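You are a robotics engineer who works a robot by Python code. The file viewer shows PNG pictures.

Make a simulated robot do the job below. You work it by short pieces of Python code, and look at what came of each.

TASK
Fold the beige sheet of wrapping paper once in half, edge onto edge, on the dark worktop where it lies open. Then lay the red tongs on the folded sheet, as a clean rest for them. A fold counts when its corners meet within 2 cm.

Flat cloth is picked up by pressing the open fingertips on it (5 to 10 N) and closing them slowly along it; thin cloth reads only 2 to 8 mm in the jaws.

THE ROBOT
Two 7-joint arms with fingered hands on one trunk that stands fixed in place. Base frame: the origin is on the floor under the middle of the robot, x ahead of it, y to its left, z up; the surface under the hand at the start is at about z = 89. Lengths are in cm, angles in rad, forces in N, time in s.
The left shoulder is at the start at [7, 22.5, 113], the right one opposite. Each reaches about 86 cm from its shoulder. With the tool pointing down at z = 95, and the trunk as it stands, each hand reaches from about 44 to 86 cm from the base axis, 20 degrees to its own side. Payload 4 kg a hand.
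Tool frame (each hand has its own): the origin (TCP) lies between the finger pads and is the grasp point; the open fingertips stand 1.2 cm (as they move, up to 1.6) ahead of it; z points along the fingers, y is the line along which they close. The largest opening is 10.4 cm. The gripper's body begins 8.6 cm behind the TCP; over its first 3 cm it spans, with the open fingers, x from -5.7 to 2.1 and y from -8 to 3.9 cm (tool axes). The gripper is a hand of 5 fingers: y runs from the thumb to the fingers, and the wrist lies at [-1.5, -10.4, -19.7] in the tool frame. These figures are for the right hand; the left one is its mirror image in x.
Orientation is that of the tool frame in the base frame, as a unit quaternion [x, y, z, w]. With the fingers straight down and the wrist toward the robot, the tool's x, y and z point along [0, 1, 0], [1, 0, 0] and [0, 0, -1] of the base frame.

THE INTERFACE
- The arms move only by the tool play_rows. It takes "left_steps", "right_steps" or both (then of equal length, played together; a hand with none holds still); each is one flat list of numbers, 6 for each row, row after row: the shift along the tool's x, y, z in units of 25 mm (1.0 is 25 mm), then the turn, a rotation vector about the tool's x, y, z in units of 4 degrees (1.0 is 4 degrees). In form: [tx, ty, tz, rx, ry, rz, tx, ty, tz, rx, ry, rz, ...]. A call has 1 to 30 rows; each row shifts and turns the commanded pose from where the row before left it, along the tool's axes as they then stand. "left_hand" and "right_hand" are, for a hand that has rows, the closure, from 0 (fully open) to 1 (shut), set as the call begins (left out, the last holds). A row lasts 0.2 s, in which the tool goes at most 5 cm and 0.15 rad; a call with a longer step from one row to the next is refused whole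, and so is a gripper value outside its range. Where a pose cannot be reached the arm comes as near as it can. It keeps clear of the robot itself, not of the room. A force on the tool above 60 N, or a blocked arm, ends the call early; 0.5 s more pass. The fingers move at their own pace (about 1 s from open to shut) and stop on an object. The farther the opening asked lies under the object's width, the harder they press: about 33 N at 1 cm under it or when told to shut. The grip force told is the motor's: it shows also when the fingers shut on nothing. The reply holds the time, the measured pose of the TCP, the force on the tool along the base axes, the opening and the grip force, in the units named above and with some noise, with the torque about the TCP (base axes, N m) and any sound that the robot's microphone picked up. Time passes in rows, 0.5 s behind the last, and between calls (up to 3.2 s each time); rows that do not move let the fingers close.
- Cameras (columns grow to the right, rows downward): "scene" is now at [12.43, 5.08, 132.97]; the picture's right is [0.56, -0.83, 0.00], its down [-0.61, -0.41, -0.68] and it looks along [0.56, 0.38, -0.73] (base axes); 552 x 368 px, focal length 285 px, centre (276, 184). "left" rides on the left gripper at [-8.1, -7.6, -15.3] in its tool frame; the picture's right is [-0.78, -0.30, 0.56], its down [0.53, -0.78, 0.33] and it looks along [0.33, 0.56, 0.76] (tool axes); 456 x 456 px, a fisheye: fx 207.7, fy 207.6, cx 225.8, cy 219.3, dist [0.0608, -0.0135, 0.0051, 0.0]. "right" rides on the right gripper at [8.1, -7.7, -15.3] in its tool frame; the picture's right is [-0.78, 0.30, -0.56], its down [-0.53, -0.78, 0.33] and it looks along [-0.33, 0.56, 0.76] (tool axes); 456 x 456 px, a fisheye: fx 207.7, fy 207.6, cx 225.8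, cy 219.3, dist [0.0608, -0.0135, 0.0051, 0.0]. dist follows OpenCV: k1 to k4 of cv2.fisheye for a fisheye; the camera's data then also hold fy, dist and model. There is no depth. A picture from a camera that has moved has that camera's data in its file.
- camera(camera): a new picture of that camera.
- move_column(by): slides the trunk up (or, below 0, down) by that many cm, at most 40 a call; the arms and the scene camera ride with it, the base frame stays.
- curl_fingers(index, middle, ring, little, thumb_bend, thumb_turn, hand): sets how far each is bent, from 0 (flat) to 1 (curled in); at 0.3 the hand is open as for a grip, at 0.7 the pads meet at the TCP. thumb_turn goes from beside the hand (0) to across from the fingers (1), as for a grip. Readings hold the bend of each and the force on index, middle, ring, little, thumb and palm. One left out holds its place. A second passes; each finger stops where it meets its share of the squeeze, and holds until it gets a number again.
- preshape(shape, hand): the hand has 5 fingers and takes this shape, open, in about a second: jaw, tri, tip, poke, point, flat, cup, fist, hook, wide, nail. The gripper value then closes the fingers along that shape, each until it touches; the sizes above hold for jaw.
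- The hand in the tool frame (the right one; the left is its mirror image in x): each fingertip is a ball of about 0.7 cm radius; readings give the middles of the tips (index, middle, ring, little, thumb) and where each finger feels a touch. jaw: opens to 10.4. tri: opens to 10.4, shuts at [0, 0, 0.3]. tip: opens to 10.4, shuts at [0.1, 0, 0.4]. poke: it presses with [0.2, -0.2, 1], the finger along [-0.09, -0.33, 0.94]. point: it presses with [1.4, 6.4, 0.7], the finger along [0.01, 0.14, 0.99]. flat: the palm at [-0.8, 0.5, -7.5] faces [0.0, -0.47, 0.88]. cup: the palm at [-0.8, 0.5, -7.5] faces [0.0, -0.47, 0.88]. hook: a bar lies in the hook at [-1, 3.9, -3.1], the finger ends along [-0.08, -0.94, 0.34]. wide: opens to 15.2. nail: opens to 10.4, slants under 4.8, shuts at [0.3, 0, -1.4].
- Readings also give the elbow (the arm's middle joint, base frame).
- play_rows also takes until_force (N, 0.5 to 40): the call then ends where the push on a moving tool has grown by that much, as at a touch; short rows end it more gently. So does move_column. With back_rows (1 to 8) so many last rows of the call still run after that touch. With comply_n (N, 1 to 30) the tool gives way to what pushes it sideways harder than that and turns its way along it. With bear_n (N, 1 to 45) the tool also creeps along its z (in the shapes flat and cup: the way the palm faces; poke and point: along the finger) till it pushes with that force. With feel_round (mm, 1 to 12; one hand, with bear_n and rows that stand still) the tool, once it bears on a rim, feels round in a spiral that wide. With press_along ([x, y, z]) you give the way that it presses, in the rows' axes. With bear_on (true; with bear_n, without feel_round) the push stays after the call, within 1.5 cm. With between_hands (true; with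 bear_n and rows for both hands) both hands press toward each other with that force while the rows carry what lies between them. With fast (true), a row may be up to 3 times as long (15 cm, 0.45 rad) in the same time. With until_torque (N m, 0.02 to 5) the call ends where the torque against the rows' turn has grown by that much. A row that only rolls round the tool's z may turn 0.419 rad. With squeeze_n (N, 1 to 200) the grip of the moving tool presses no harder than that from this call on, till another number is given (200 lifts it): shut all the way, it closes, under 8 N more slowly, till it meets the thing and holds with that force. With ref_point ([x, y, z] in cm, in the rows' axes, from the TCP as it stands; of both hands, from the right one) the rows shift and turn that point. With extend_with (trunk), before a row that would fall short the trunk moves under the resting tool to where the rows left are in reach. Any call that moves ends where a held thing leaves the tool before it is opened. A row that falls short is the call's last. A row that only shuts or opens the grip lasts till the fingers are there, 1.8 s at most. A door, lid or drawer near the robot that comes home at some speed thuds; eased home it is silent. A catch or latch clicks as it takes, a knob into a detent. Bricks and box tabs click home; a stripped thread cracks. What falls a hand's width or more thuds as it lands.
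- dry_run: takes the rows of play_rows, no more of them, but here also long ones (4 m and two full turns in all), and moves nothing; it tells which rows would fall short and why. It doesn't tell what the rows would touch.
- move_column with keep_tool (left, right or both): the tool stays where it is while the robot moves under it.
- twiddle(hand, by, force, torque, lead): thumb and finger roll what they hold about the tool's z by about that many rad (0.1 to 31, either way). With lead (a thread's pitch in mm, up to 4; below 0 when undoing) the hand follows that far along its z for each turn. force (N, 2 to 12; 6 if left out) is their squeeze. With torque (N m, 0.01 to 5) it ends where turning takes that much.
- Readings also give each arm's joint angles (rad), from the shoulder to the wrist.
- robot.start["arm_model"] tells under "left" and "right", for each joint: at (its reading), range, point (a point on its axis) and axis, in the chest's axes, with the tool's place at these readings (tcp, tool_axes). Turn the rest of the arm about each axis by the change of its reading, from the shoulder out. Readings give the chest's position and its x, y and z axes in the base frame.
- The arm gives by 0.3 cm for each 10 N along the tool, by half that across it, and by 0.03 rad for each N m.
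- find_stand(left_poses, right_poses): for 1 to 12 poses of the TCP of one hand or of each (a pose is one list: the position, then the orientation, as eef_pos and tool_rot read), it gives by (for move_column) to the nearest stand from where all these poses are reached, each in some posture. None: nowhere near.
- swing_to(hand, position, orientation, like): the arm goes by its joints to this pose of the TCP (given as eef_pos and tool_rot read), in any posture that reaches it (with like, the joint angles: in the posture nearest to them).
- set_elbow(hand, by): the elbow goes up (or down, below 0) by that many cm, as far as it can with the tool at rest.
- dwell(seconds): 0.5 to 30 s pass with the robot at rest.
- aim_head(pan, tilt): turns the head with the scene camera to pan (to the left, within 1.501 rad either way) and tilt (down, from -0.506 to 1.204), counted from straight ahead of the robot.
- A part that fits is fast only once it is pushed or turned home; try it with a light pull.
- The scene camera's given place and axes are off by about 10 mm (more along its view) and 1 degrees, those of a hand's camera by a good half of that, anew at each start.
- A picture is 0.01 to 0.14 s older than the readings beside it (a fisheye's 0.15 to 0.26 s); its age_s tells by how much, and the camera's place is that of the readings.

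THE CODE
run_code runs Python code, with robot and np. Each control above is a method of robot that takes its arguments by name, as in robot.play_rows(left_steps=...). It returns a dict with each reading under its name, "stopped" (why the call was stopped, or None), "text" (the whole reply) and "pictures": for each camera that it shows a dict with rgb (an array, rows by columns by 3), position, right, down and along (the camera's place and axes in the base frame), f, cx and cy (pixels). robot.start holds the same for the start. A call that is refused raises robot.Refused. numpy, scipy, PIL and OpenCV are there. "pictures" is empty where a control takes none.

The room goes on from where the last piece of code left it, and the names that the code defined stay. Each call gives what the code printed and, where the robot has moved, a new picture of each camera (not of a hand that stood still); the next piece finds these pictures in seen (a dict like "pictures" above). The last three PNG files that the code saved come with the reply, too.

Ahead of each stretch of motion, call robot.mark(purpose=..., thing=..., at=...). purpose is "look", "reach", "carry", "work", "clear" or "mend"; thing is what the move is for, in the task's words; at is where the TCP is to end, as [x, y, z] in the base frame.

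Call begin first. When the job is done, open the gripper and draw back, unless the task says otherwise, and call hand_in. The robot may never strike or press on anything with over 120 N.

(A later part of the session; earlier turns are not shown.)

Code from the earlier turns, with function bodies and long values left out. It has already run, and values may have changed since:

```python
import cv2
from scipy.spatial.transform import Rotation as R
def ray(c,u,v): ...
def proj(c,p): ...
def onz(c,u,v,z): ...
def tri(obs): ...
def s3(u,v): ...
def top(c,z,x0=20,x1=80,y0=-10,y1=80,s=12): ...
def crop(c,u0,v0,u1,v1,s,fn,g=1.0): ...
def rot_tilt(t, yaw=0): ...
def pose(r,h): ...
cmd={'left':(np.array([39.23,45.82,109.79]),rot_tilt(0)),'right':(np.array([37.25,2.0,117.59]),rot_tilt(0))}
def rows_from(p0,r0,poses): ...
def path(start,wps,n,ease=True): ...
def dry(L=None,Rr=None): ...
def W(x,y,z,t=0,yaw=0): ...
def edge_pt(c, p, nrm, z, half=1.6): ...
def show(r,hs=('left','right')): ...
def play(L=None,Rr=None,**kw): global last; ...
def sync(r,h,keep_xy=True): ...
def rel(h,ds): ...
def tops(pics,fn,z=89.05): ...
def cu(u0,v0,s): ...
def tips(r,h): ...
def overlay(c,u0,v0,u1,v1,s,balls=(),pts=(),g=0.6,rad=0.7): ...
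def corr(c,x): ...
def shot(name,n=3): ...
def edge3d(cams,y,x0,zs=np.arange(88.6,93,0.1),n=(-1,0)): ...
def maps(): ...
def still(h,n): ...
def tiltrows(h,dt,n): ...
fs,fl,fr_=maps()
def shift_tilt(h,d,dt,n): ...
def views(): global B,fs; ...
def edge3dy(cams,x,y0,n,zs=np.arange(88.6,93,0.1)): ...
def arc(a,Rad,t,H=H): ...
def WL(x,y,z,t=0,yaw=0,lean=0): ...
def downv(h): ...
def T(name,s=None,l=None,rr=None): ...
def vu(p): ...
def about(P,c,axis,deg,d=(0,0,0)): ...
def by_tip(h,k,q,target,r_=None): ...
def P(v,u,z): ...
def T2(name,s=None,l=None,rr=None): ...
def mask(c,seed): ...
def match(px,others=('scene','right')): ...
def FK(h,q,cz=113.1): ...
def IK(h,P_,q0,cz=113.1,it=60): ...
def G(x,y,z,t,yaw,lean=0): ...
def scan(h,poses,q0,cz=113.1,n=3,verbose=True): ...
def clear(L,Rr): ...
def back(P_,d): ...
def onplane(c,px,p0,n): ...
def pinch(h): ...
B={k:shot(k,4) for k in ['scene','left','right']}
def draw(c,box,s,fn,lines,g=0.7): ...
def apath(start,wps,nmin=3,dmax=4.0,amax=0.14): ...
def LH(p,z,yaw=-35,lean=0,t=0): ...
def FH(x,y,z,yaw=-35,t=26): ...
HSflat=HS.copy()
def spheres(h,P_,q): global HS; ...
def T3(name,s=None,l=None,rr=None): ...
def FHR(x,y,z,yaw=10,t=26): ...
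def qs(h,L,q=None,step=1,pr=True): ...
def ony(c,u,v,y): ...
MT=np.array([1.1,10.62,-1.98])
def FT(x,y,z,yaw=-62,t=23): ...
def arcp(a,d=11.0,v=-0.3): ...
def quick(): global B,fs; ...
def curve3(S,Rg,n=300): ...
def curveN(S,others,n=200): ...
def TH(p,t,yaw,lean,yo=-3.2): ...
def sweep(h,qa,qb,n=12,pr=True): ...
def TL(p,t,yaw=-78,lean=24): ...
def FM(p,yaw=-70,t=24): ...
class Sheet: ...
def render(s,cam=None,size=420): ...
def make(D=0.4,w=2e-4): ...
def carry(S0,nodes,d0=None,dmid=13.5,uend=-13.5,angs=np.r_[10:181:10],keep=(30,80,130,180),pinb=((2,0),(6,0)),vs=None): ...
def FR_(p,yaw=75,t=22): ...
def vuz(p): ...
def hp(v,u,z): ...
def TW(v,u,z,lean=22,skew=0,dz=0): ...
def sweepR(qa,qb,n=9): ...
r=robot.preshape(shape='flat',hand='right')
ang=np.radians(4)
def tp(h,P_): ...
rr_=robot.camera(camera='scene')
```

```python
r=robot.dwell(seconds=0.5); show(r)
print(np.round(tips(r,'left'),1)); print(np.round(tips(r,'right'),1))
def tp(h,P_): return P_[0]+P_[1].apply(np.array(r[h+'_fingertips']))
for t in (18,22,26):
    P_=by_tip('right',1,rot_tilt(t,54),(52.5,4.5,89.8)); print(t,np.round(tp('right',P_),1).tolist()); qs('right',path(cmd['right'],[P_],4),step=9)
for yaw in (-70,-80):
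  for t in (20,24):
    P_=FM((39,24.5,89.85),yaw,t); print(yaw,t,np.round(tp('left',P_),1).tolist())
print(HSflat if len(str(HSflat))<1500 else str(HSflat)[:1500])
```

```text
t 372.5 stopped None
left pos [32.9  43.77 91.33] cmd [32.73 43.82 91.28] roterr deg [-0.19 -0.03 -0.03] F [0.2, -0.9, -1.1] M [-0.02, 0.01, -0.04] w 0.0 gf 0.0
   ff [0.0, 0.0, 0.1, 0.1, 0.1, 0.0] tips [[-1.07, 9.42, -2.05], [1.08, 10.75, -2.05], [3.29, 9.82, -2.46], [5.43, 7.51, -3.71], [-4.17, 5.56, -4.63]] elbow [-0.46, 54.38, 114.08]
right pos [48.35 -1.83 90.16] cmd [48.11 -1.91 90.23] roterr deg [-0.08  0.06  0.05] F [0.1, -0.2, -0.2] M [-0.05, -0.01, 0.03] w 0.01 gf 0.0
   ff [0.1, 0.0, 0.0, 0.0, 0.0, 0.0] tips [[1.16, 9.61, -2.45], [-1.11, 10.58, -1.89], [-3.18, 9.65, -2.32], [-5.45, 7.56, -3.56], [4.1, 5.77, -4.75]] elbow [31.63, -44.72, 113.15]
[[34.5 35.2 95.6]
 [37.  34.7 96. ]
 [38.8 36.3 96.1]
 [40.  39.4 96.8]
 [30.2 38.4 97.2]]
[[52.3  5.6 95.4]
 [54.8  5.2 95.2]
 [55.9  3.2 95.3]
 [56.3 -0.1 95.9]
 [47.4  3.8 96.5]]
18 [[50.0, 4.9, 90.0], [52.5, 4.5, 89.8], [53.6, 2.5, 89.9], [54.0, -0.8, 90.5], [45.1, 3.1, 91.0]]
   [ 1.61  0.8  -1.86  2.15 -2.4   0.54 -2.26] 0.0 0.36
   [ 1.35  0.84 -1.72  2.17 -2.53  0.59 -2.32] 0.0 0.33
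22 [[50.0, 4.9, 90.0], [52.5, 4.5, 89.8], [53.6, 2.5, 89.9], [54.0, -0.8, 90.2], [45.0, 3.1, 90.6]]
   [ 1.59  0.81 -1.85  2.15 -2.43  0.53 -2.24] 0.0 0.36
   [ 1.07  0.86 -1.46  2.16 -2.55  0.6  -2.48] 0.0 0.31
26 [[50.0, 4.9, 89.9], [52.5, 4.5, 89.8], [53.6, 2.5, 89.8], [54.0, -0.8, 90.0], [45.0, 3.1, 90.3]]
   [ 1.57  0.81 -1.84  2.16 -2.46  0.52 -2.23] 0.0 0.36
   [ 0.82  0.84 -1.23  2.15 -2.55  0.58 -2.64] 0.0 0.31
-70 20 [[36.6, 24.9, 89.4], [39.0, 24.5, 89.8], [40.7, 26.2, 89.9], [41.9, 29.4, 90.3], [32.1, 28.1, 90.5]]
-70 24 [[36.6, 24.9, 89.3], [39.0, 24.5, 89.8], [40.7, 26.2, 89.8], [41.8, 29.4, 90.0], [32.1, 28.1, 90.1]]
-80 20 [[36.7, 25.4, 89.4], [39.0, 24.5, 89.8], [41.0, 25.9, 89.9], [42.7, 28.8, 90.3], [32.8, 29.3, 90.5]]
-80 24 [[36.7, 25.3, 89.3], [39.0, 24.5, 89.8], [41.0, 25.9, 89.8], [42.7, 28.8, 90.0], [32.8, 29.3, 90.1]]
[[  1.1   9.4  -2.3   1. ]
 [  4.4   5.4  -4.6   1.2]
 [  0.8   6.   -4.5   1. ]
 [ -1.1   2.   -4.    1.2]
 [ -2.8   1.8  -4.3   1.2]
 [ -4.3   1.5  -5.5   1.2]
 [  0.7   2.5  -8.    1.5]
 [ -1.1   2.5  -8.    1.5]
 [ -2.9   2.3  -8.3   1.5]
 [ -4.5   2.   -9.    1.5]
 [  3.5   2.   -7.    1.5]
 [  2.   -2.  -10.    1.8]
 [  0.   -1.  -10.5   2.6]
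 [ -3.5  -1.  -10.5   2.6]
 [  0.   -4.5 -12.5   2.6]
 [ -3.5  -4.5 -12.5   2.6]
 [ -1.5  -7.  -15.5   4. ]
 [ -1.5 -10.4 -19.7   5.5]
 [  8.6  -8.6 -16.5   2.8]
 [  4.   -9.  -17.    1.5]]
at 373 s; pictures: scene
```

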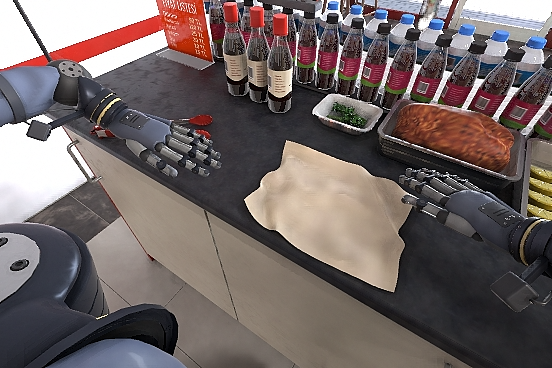

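```python
def FML(p,yaw=-70,t=22,lean=3):
    d=np.array([np.cos(np.radians(yaw)),np.sin(np.radians(yaw)),0])
    return by_tip('left',1,R.from_rotvec(-np.radians(lean)*d)*rot_tilt(t,yaw),p)
PinR=by_tip('right',1,rot_tilt(23,54),(51.0,4.4,90.7))
PreL=FML((38.5,31.0,89.95),-70,22,3)
print(np.round(tp('left',PreL),1),np.round(tp('right',PinR),1))
n=8
L=path(cmd['left'],[FML((37.6,33.3,91.8),-71,19,2),PreL],n); Rr=path(cmd['right'],[by_tip('right',1,rot_tilt(21,54),(51.6,4.5,93.2)),PinR],n)
print(dry(L,Rr)); clear(L,Rr)
robot.mark(purpose='reach',thing='beige sheet of wrapping paper',at=[float(x) for x in PinR[0]])
r=play(L,Rr); show(r)
r=play(None,[cmd['right']]*8,bear_n=18,bear_on=True,press_along=[float(x) for x in cmd['right'][1].inv().apply([0,0,-1])]); show(r)
print(np.round(tips(r,'right'),1)); print(np.round(tips(r,'left'),1))
FOC=np.array([46,16,91.]); views()
```

```text
[[36.  31.4 89.6]
 [38.5 31.  90. ]
 [40.2 32.7 89.9]
 [41.4 35.9 90. ]
 [31.6 34.6 90.7]] [[48.5  4.8 90.8]
 [51.   4.4 90.7]
 [52.1  2.4 90.7]
 [52.5 -0.9 91.1]
 [43.5  3.  91.5]]
every row is in reach
left fingertips at the last pose, as now bent (base frame): [[35.9, 31.5, 89.5], [38.4, 31.1, 89.8], [40.1, 32.7, 89.7], [41.3, 36.0, 89.9], [31.6, 34.7, 90.7]]
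right fingertips at the last pose, as now bent (base frame): [[48.6, 4.9, 90.8], [51.1, 4.5, 90.7], [52.2, 2.4, 90.8], [52.6, -0.9, 91.1], [43.6, 3.0, 91.4]]
gap between the arms: [31.6, 31.3, 30.9, 30.3, 29.6, 28.7, 27.9, 27.3] 
lowest non-tip part: 87.3
t 375.3 stopped None
left pos [34.   39.22 84.02] cmd [34.05 39.17 84.09] roterr deg [ 0.18 -0.09  0.09] F [0.5, 0.9, 0.4] M [-0.04, 0.0, -0.02] w 0.0 gf 0.0
   ff [0.4, 0.1, 0.1, 0.0, 0.1, 0.0] tips [[-1.2, 9.52, -2.22], [1.08, 10.75, -2.05], [3.29, 9.82, -2.46], [5.43, 7.51, -3.71], [-4.17, 5.56, -4.63]] elbow [3.1, 55.17, 113.61]
right pos [44.92 -2.2  84.78] cmd [44.81 -2.23 84.83] roterr deg [-0.22 -0.02  0.21] F [0.2, 0.0, 0.1] M [0.06, 0.0, -0.01] w 0.01 gf 0.0
   ff [0.0, 0.1, 0.0, 0.0, 0.1, 0.0] tips [[1.16, 9.61, -2.45], [-1.1, 10.57, -1.96], [-3.18, 9.65, -2.32], [-5.45, 7.56, -3.56], [4.06, 5.72, -4.63]] elbow [28.19, -46.45, 105.07]
t 377.4 stopped None
left pos [33.96 39.28 83.99] cmd [34.05 39.17 84.09] roterr deg [ 0.2  -0.22  0.  ] F [0.1, -0.2, -1.1] M [-0.01, -0.02, 0.0] w 0.0 gf 0.1
   ff [0.0, 0.0, 0.0, 0.1, 0.1, 0.0] tips [[-1.11, 9.59, -2.57], [1.08, 10.75, -2.05], [3.29, 9.82, -2.46], [5.43, 7.51, -3.71], [-4.17, 5.56, -4.63]] elbow [3.1, 55.17, 113.61]
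right pos [45.05 -1.93 83.06] cmd [44.81 -2.23 84.83] roterr deg [ 1.81 -1.69  0.37] F [2.0, 0.5, 17.7] M [0.97, -0.6, -0.07] w 0.01 gf 0.0
   ff [0.1, 0.4, 0.2, 0.0, 0.2, 0.0] tips [[1.15, 9.84, -2.72], [-1.13, 10.76, -2.21], [-3.32, 9.9, -2.51], [-5.45, 7.56, -3.56], [4.04, 5.67, -4.77]] elbow [27.71, -46.59, 102.53]
[[48.6  5.  89.7]
 [51.   4.6 89.7]
 [52.3  2.5 89.6]
 [52.5 -0.8 89.6]
 [43.5  2.9 89.8]]
[[35.9 31.5 90. ]
 [38.4 31.1 89.8]
 [40.1 32.8 89.8]
 [41.2 36.  90. ]
 [31.5 34.7 90.5]]
at 380 s; pictures: scene, right, left, a.png, b.png, c.png
```

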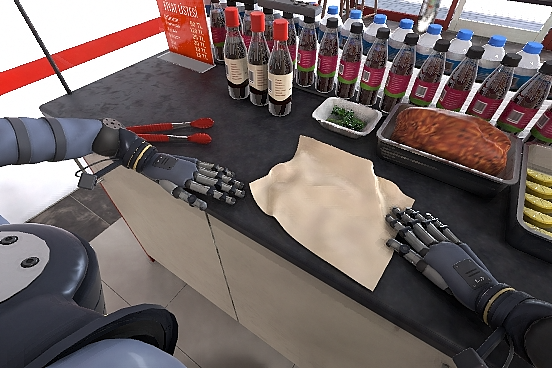

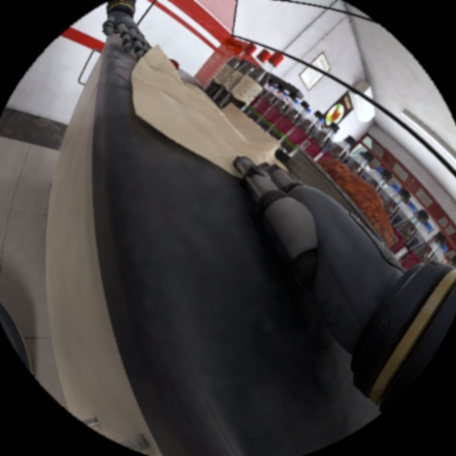

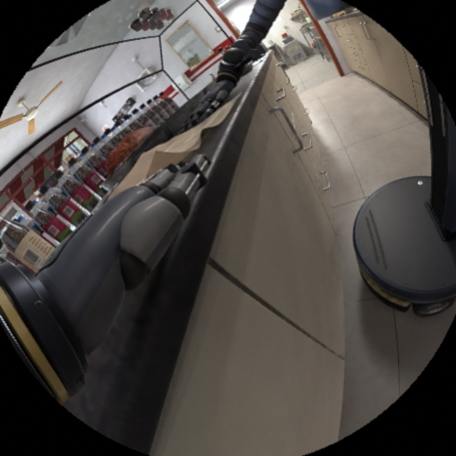

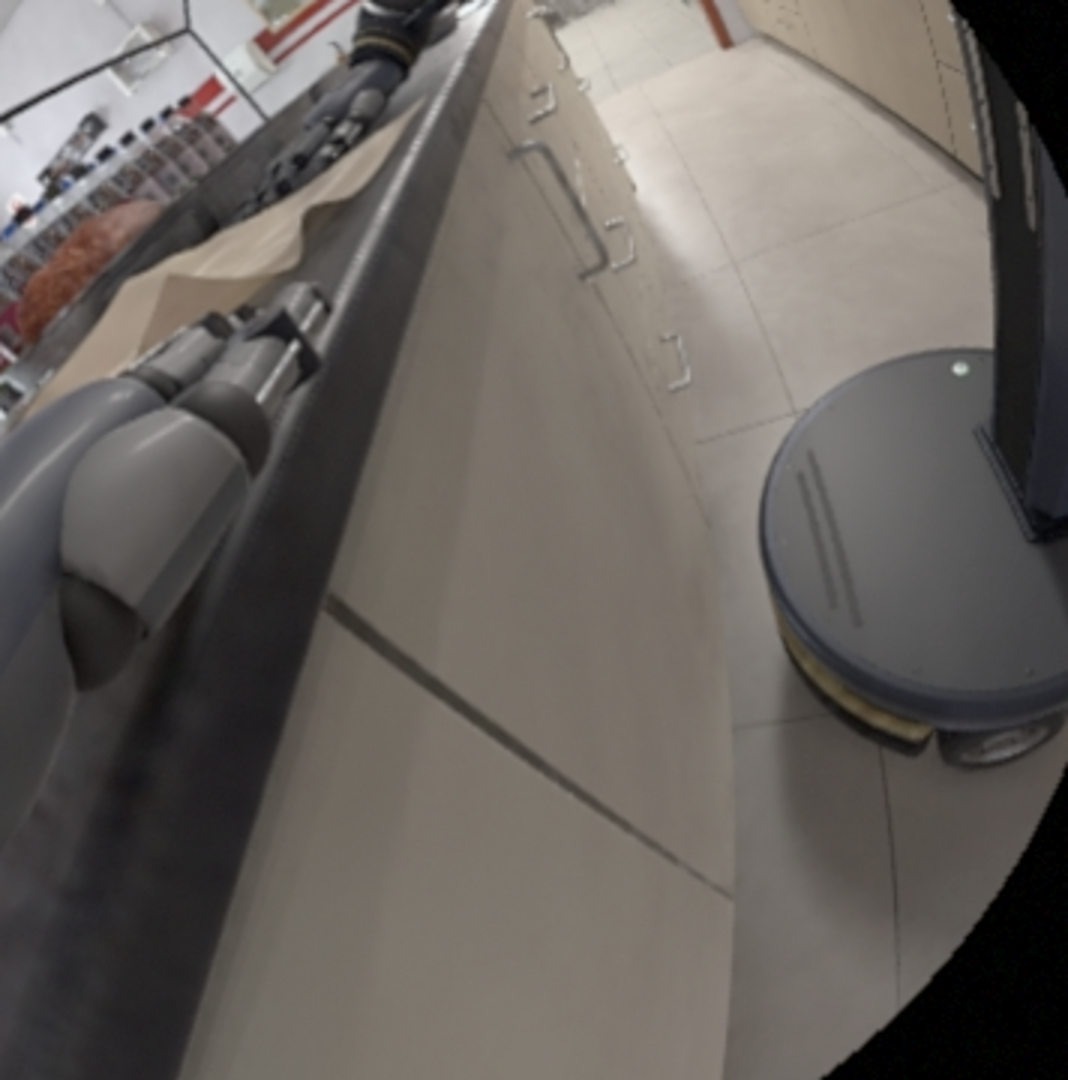

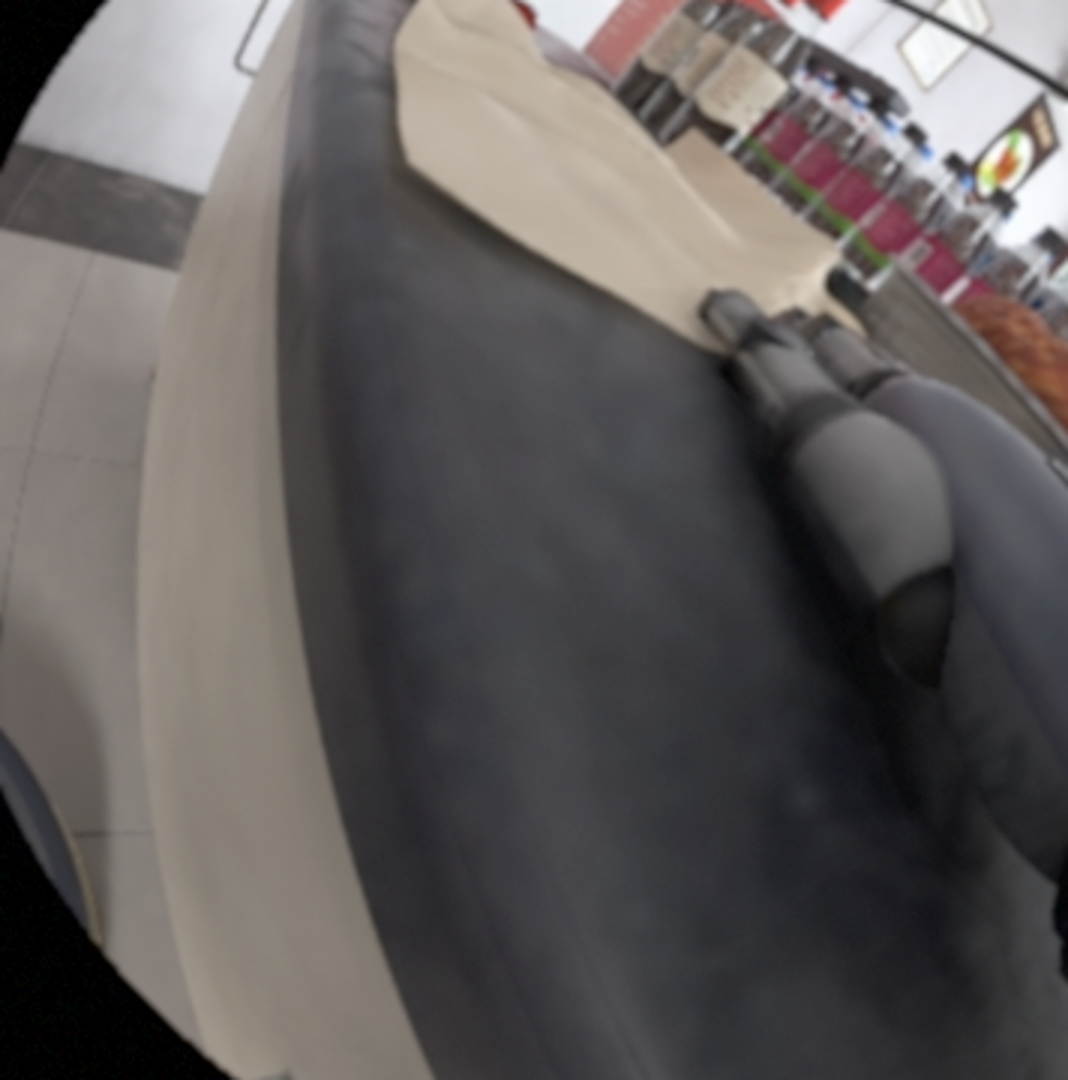

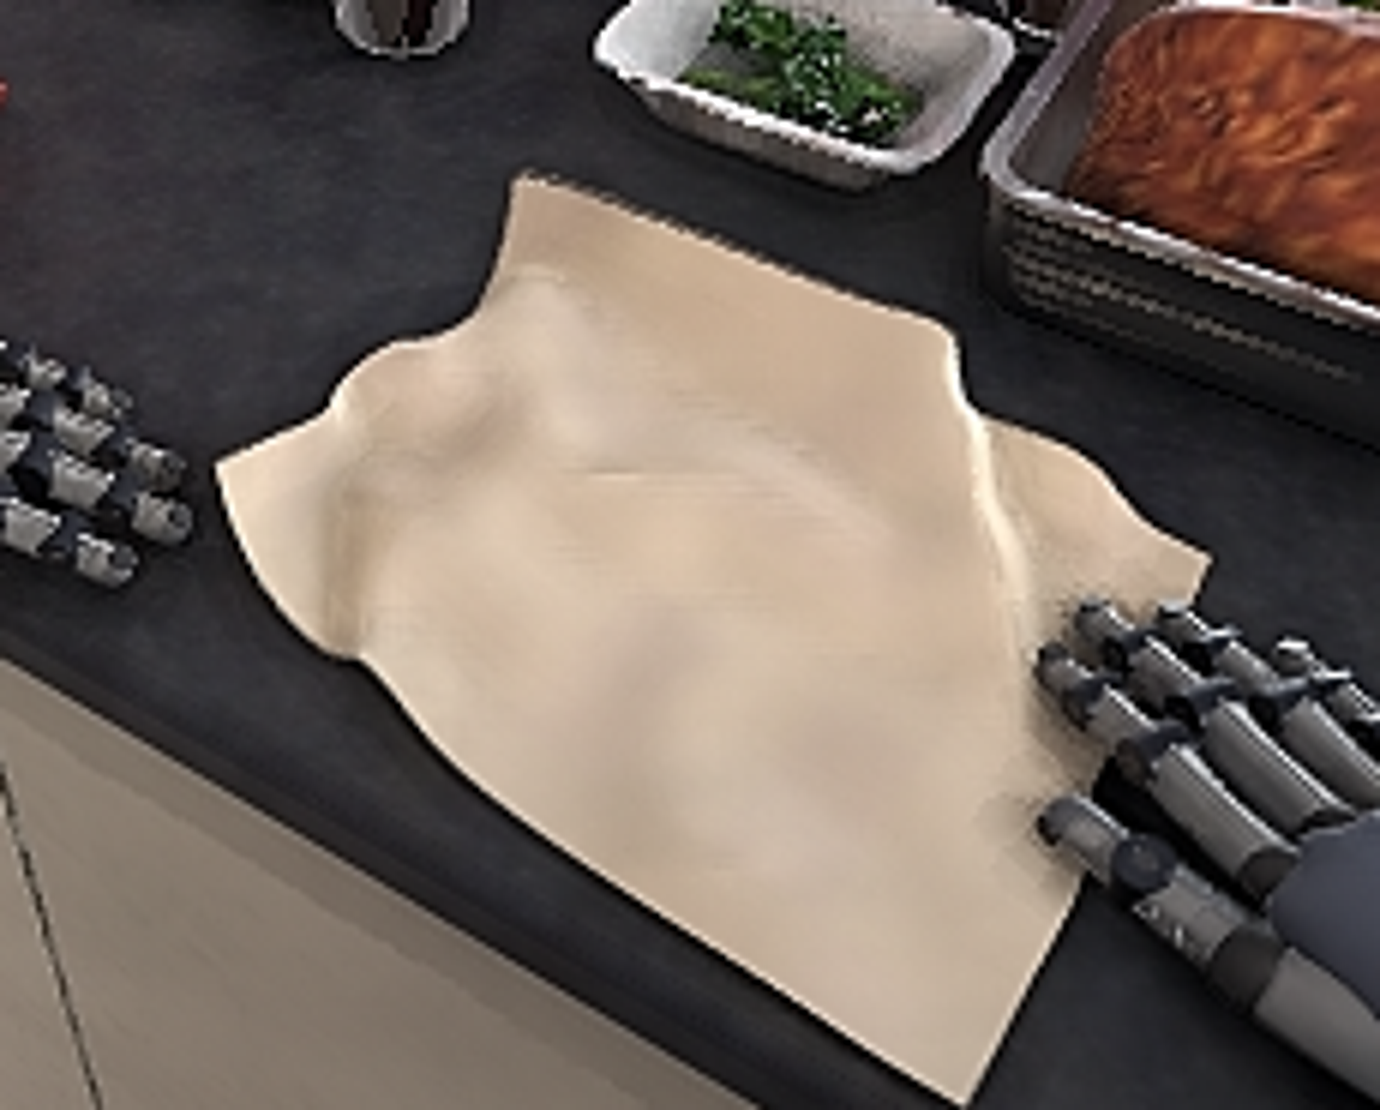

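```python
zl=fl
NLp=T3('NL',(216,467),(167,275),None)
NRp=T3('NR',(967,1106),(428,92),(410,165))
FLp=T3('FL',(516,178),None,(695,128))
print('FR',np.round(onz(B['scene'],*fs(1212,558),89.3),1))
cv2.imwrite('d.png',top(B['scene'],89.2,28,66,-8,40,22)[...,::-1])
crop(B['left'],100,70,290,220,7,'e.png',0.7)
```

```text
NL [38.9 29.5 93.1] err 0.6
NR [34.   2.5 89.9] err 3.0
FL [58.  29.4 92.2] err 1.3
FR [56.2  2.2 89.3]
at 380 s; pictures: d.png, e.png
```

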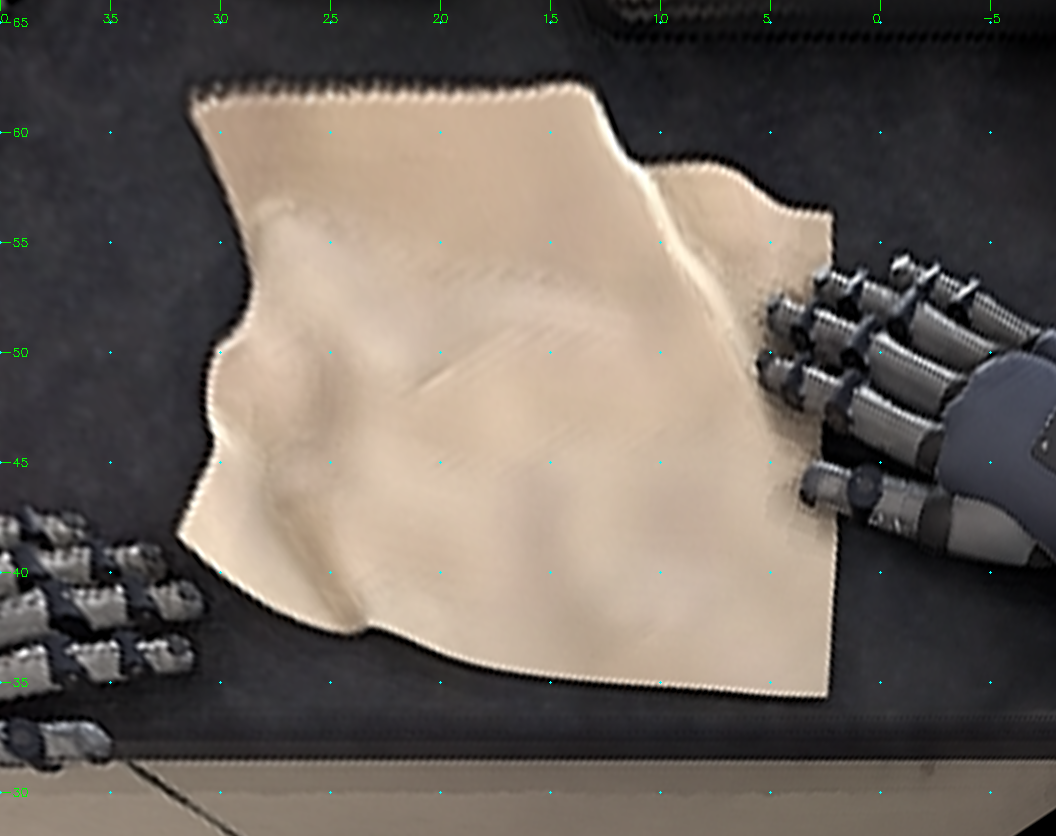

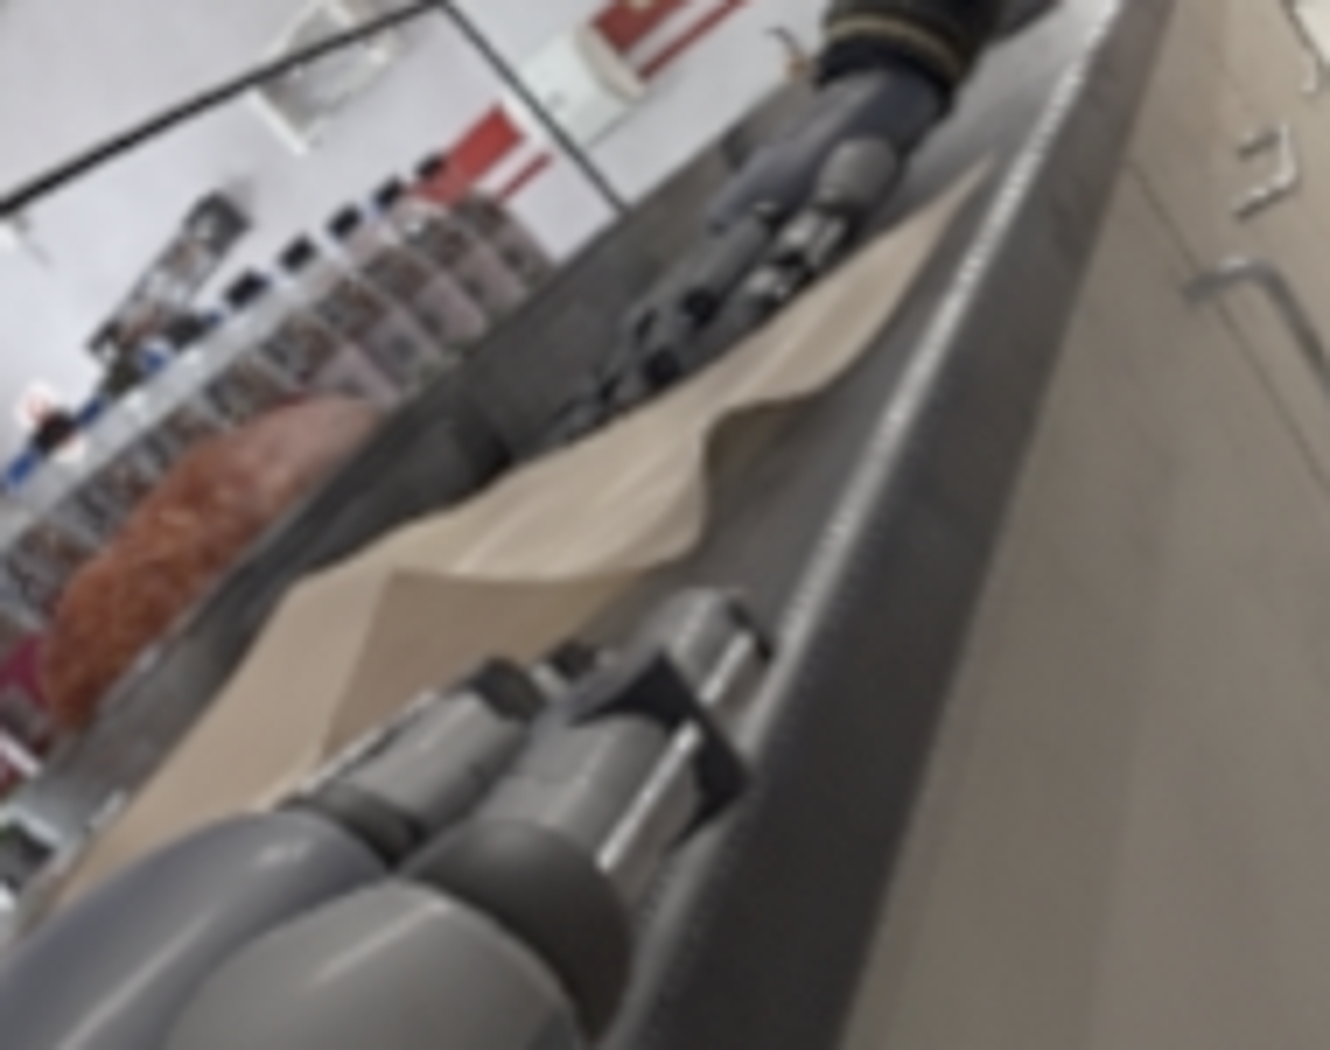

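```python
cmd['right']=(pose(r,'right')[0],cmd['right'][1])
wp=[FML((41.2,31.0,89.95),-70,22,3),FML((42.6,29.6,89.95),-70,22,3),FML((42.7,27.9,90.0),-70,22,3)]
L=path(cmd['left'],wp,7)
print(dry(L)); 
robot.mark(purpose='reach',thing='beige sheet of wrapping paper',at=[float(x) for x in L[-1][0]])
r=play(L); show(r); print(np.round(tips(r,'left'),1))
views()
```

```text
every row is in reach
left fingertips at the last pose, as now bent (base frame): [[40.1, 28.3, 90.0], [42.6, 28.0, 89.8], [44.3, 29.6, 89.8], [45.5, 32.9, 90.0], [35.8, 31.6, 90.7]]
t 382.3 stopped None
left pos [38.15 36.17 84.01] cmd [38.25 36.07 84.14] roterr deg [ 0.2  -0.22  0.  ] F [0.4, -0.3, 0.7] M [-0.06, 0.03, 0.0] w 0.0 gf 0.1
   ff [0.1, 0.0, 0.1, 0.0, 0.0, 0.0] tips [[-1.11, 9.59, -2.57], [1.08, 10.75, -2.05], [3.29, 9.82, -2.46], [5.43, 7.51, -3.71], [-4.17, 5.56, -4.63]] elbow [6.86, 55.45, 112.2]
right pos [45.23 -1.96 83.18] cmd [45.05 -1.93 83.06] roterr deg [ 2.05 -2.13  0.29] F [1.6, 0.9, 18.4] M [1.1, -0.74, 0.0] w 0.01 gf 0.0
   ff [0.2, 0.3, 0.1, 0.0, 0.0, 0.1] tips [[1.28, 9.66, -2.53], [-1.13, 10.59, -2.03], [-3.3, 9.7, -2.38], [-5.45, 7.56, -3.56], [4.01, 5.6, -4.71]] elbow [27.29, -46.54, 102.34]
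[[40.1 28.4 90. ]
 [42.6 28.  89.9]
 [44.3 29.7 89.8]
 [45.4 32.9 90. ]
 [35.7 31.6 90.6]]
at 383 s; pictures: scene, right, left, a.png, b.png, c.png
```

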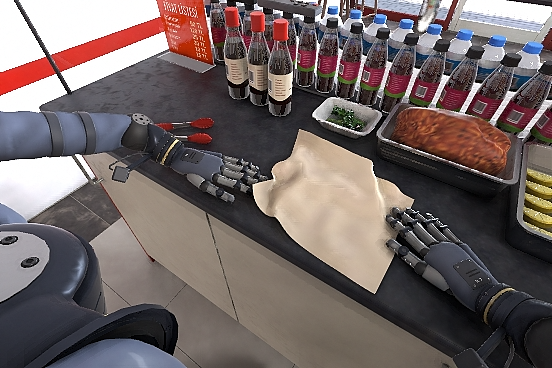

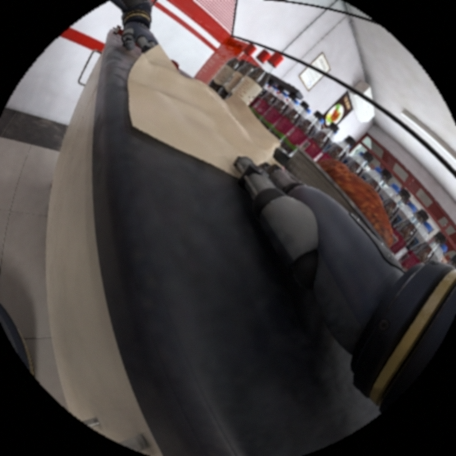

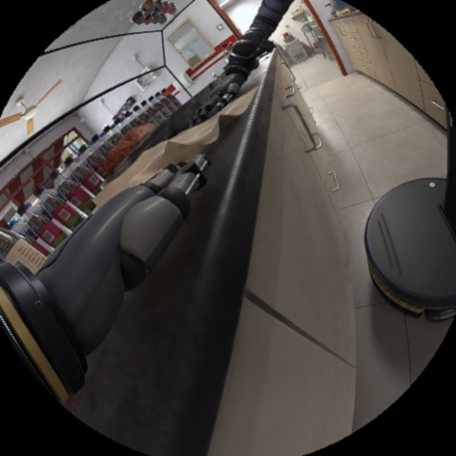

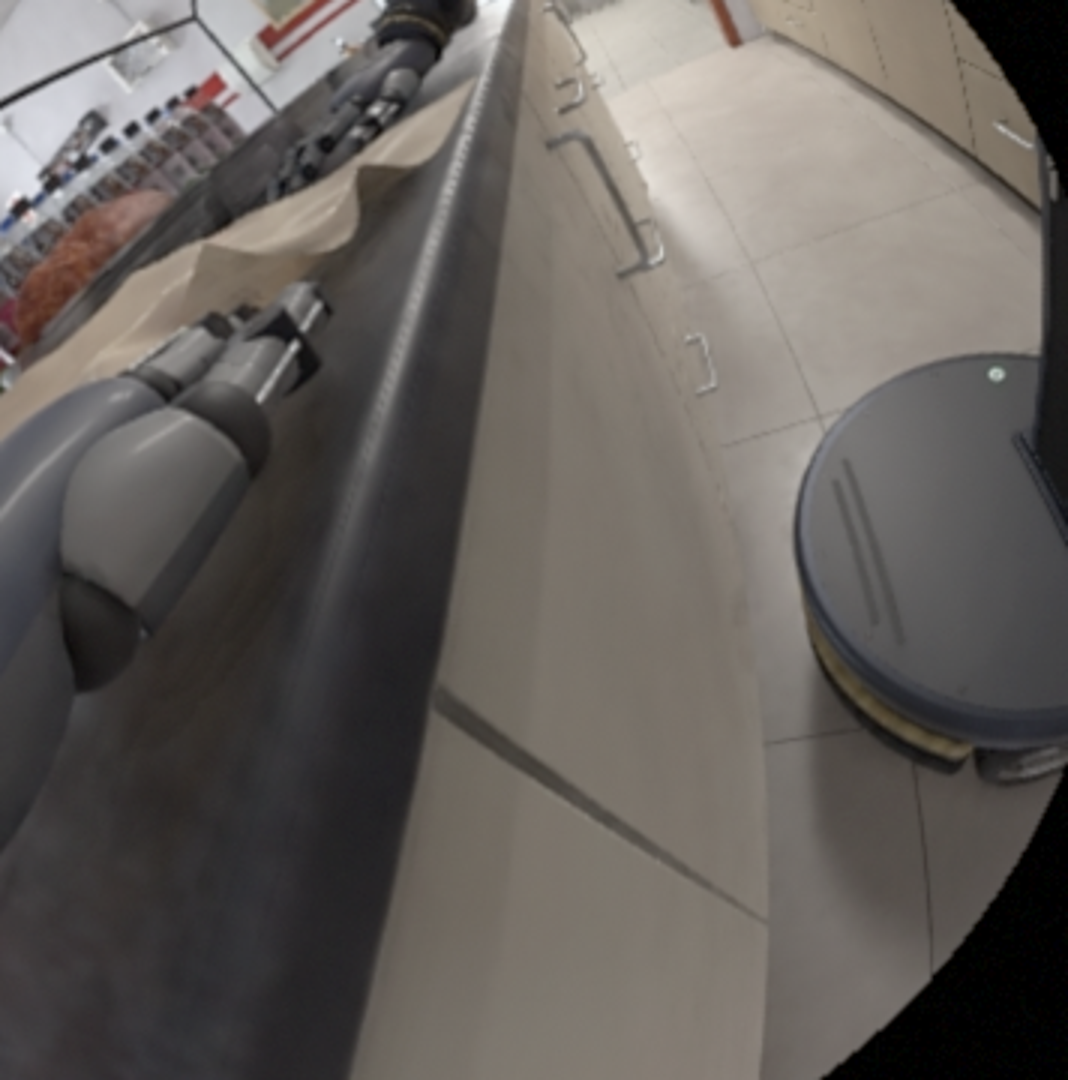

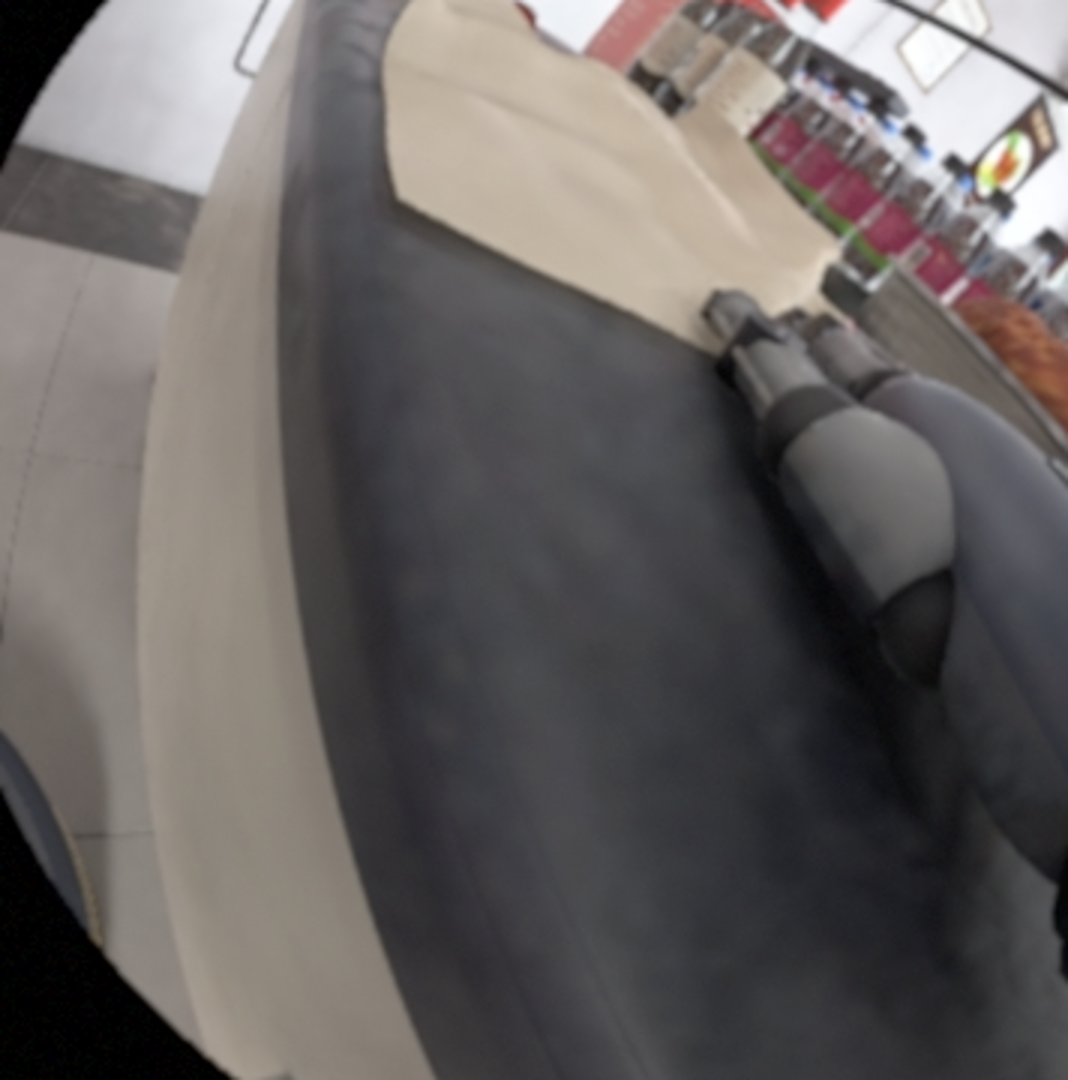

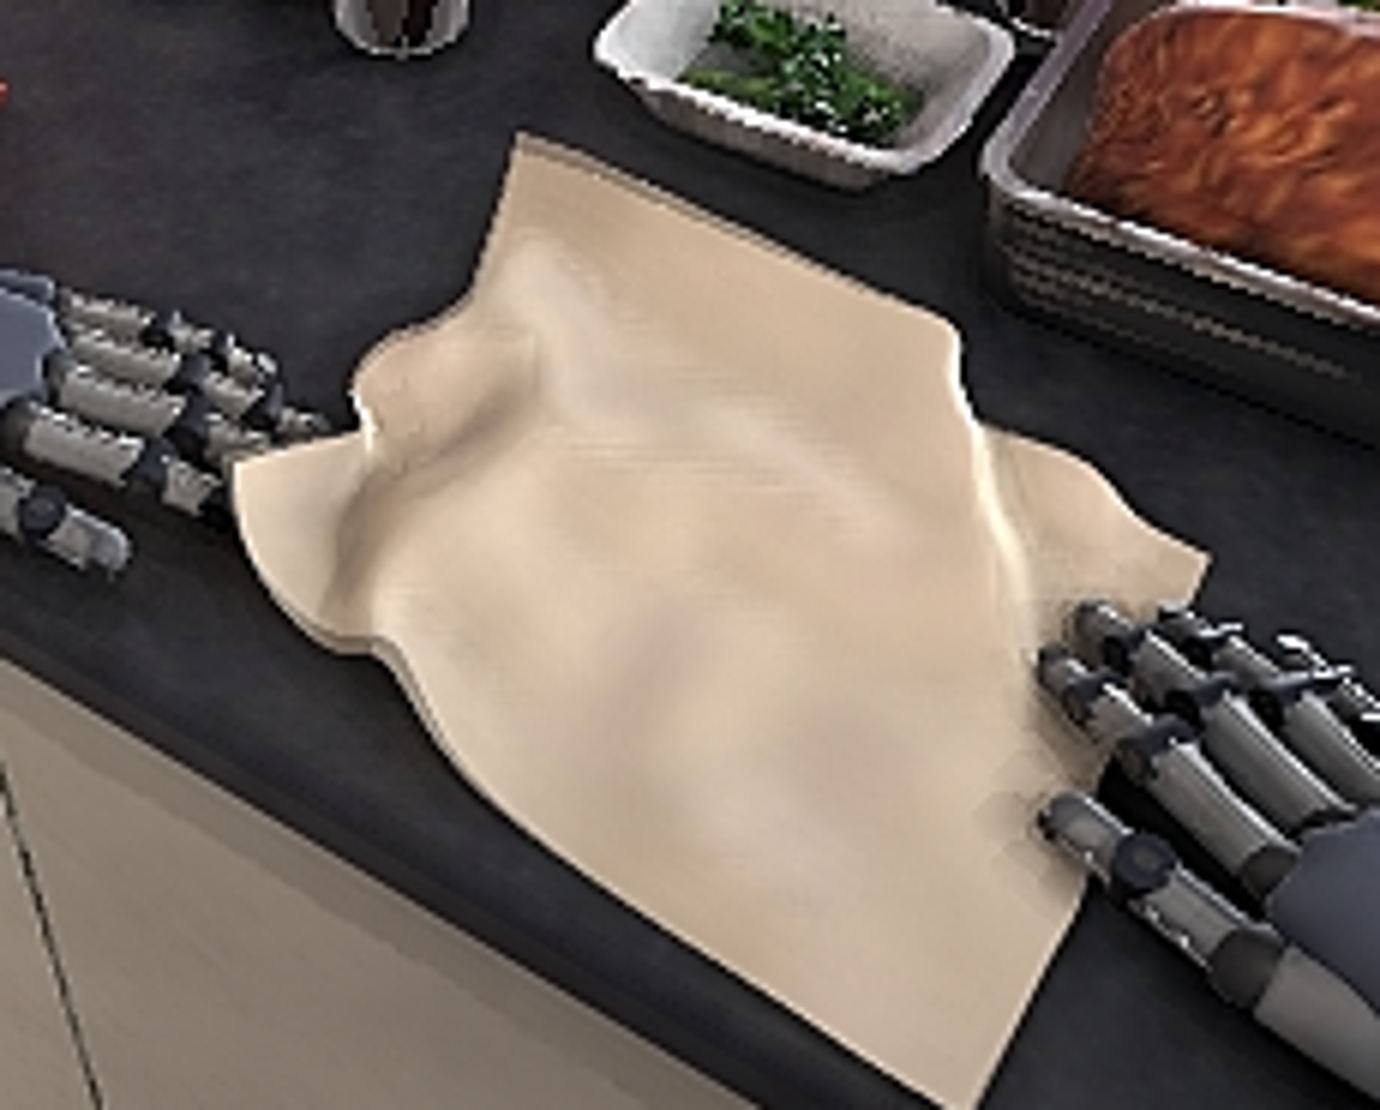

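```python
def arcL(a,rad,x,yaw=-70,t=22,lean=3):
    a=np.radians(a); return FML((x,16.7+rad*np.cos(a),89.2+rad*np.sin(a)),yaw,t,lean)
wp=[arcL(15,11.1,42.7),arcL(35,11.1,42.5,-71,21),arcL(55,11.1,42.2,-72,19)]
L=path(cmd['left'],wp,12)
print(dry(L))
robot.mark(purpose='work',thing='beige sheet of wrapping paper',at=[float(x) for x in L[-1][0]])
r=play(L); show(r); print(np.round(tips(r,'left'),1))
views()
```

```text
every row is in reach
left fingertips at the last pose, as now bent (base frame): [[39.7, 23.6, 98.4], [42.1, 23.1, 98.1], [43.9, 24.7, 98.1], [45.2, 27.9, 98.5], [35.5, 27.0, 99.3]]
t 386.1 stopped None
left pos [37.88 31.71 92.73] cmd [37.97 31.68 92.92] roterr deg [-0.2  -0.22  0.09] F [-0.2, 0.1, -0.7] M [-0.02, 0.0, 0.04] w 0.0 gf 0.1
   ff [0.0, 0.0, 0.0, 0.0, 0.0, 0.0] tips [[-1.11, 9.59, -2.57], [1.08, 10.75, -2.05], [3.29, 9.82, -2.46], [5.43, 7.51, -3.71], [-4.17, 5.56, -4.63]] elbow [5.75, 55.33, 113.1]
right pos [44.93 -2.01 83.22] cmd [45.05 -1.93 83.06] roterr deg [ 2.12 -1.89  0.22] F [-0.9, -3.9, 17.2] M [1.26, -0.73, -0.05] w 0.01 gf 0.1
   ff [0.0, 0.1, 0.1, 0.0, 0.0, 0.0] tips [[1.1, 9.63, -2.66], [-0.93, 10.55, -2.1], [-3.29, 9.83, -2.48], [-5.45, 7.56, -3.56], [3.98, 5.7, -4.65]] elbow [27.11, -46.7, 102.74]
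[[39.6 23.7 98.4]
 [42.1 23.1 98.1]
 [43.9 24.8 98.1]
 [45.1 27.9 98.4]
 [35.4 27.  99.1]]
at 388 s; pictures: scene, right, left, a.png, b.png, c.png
```

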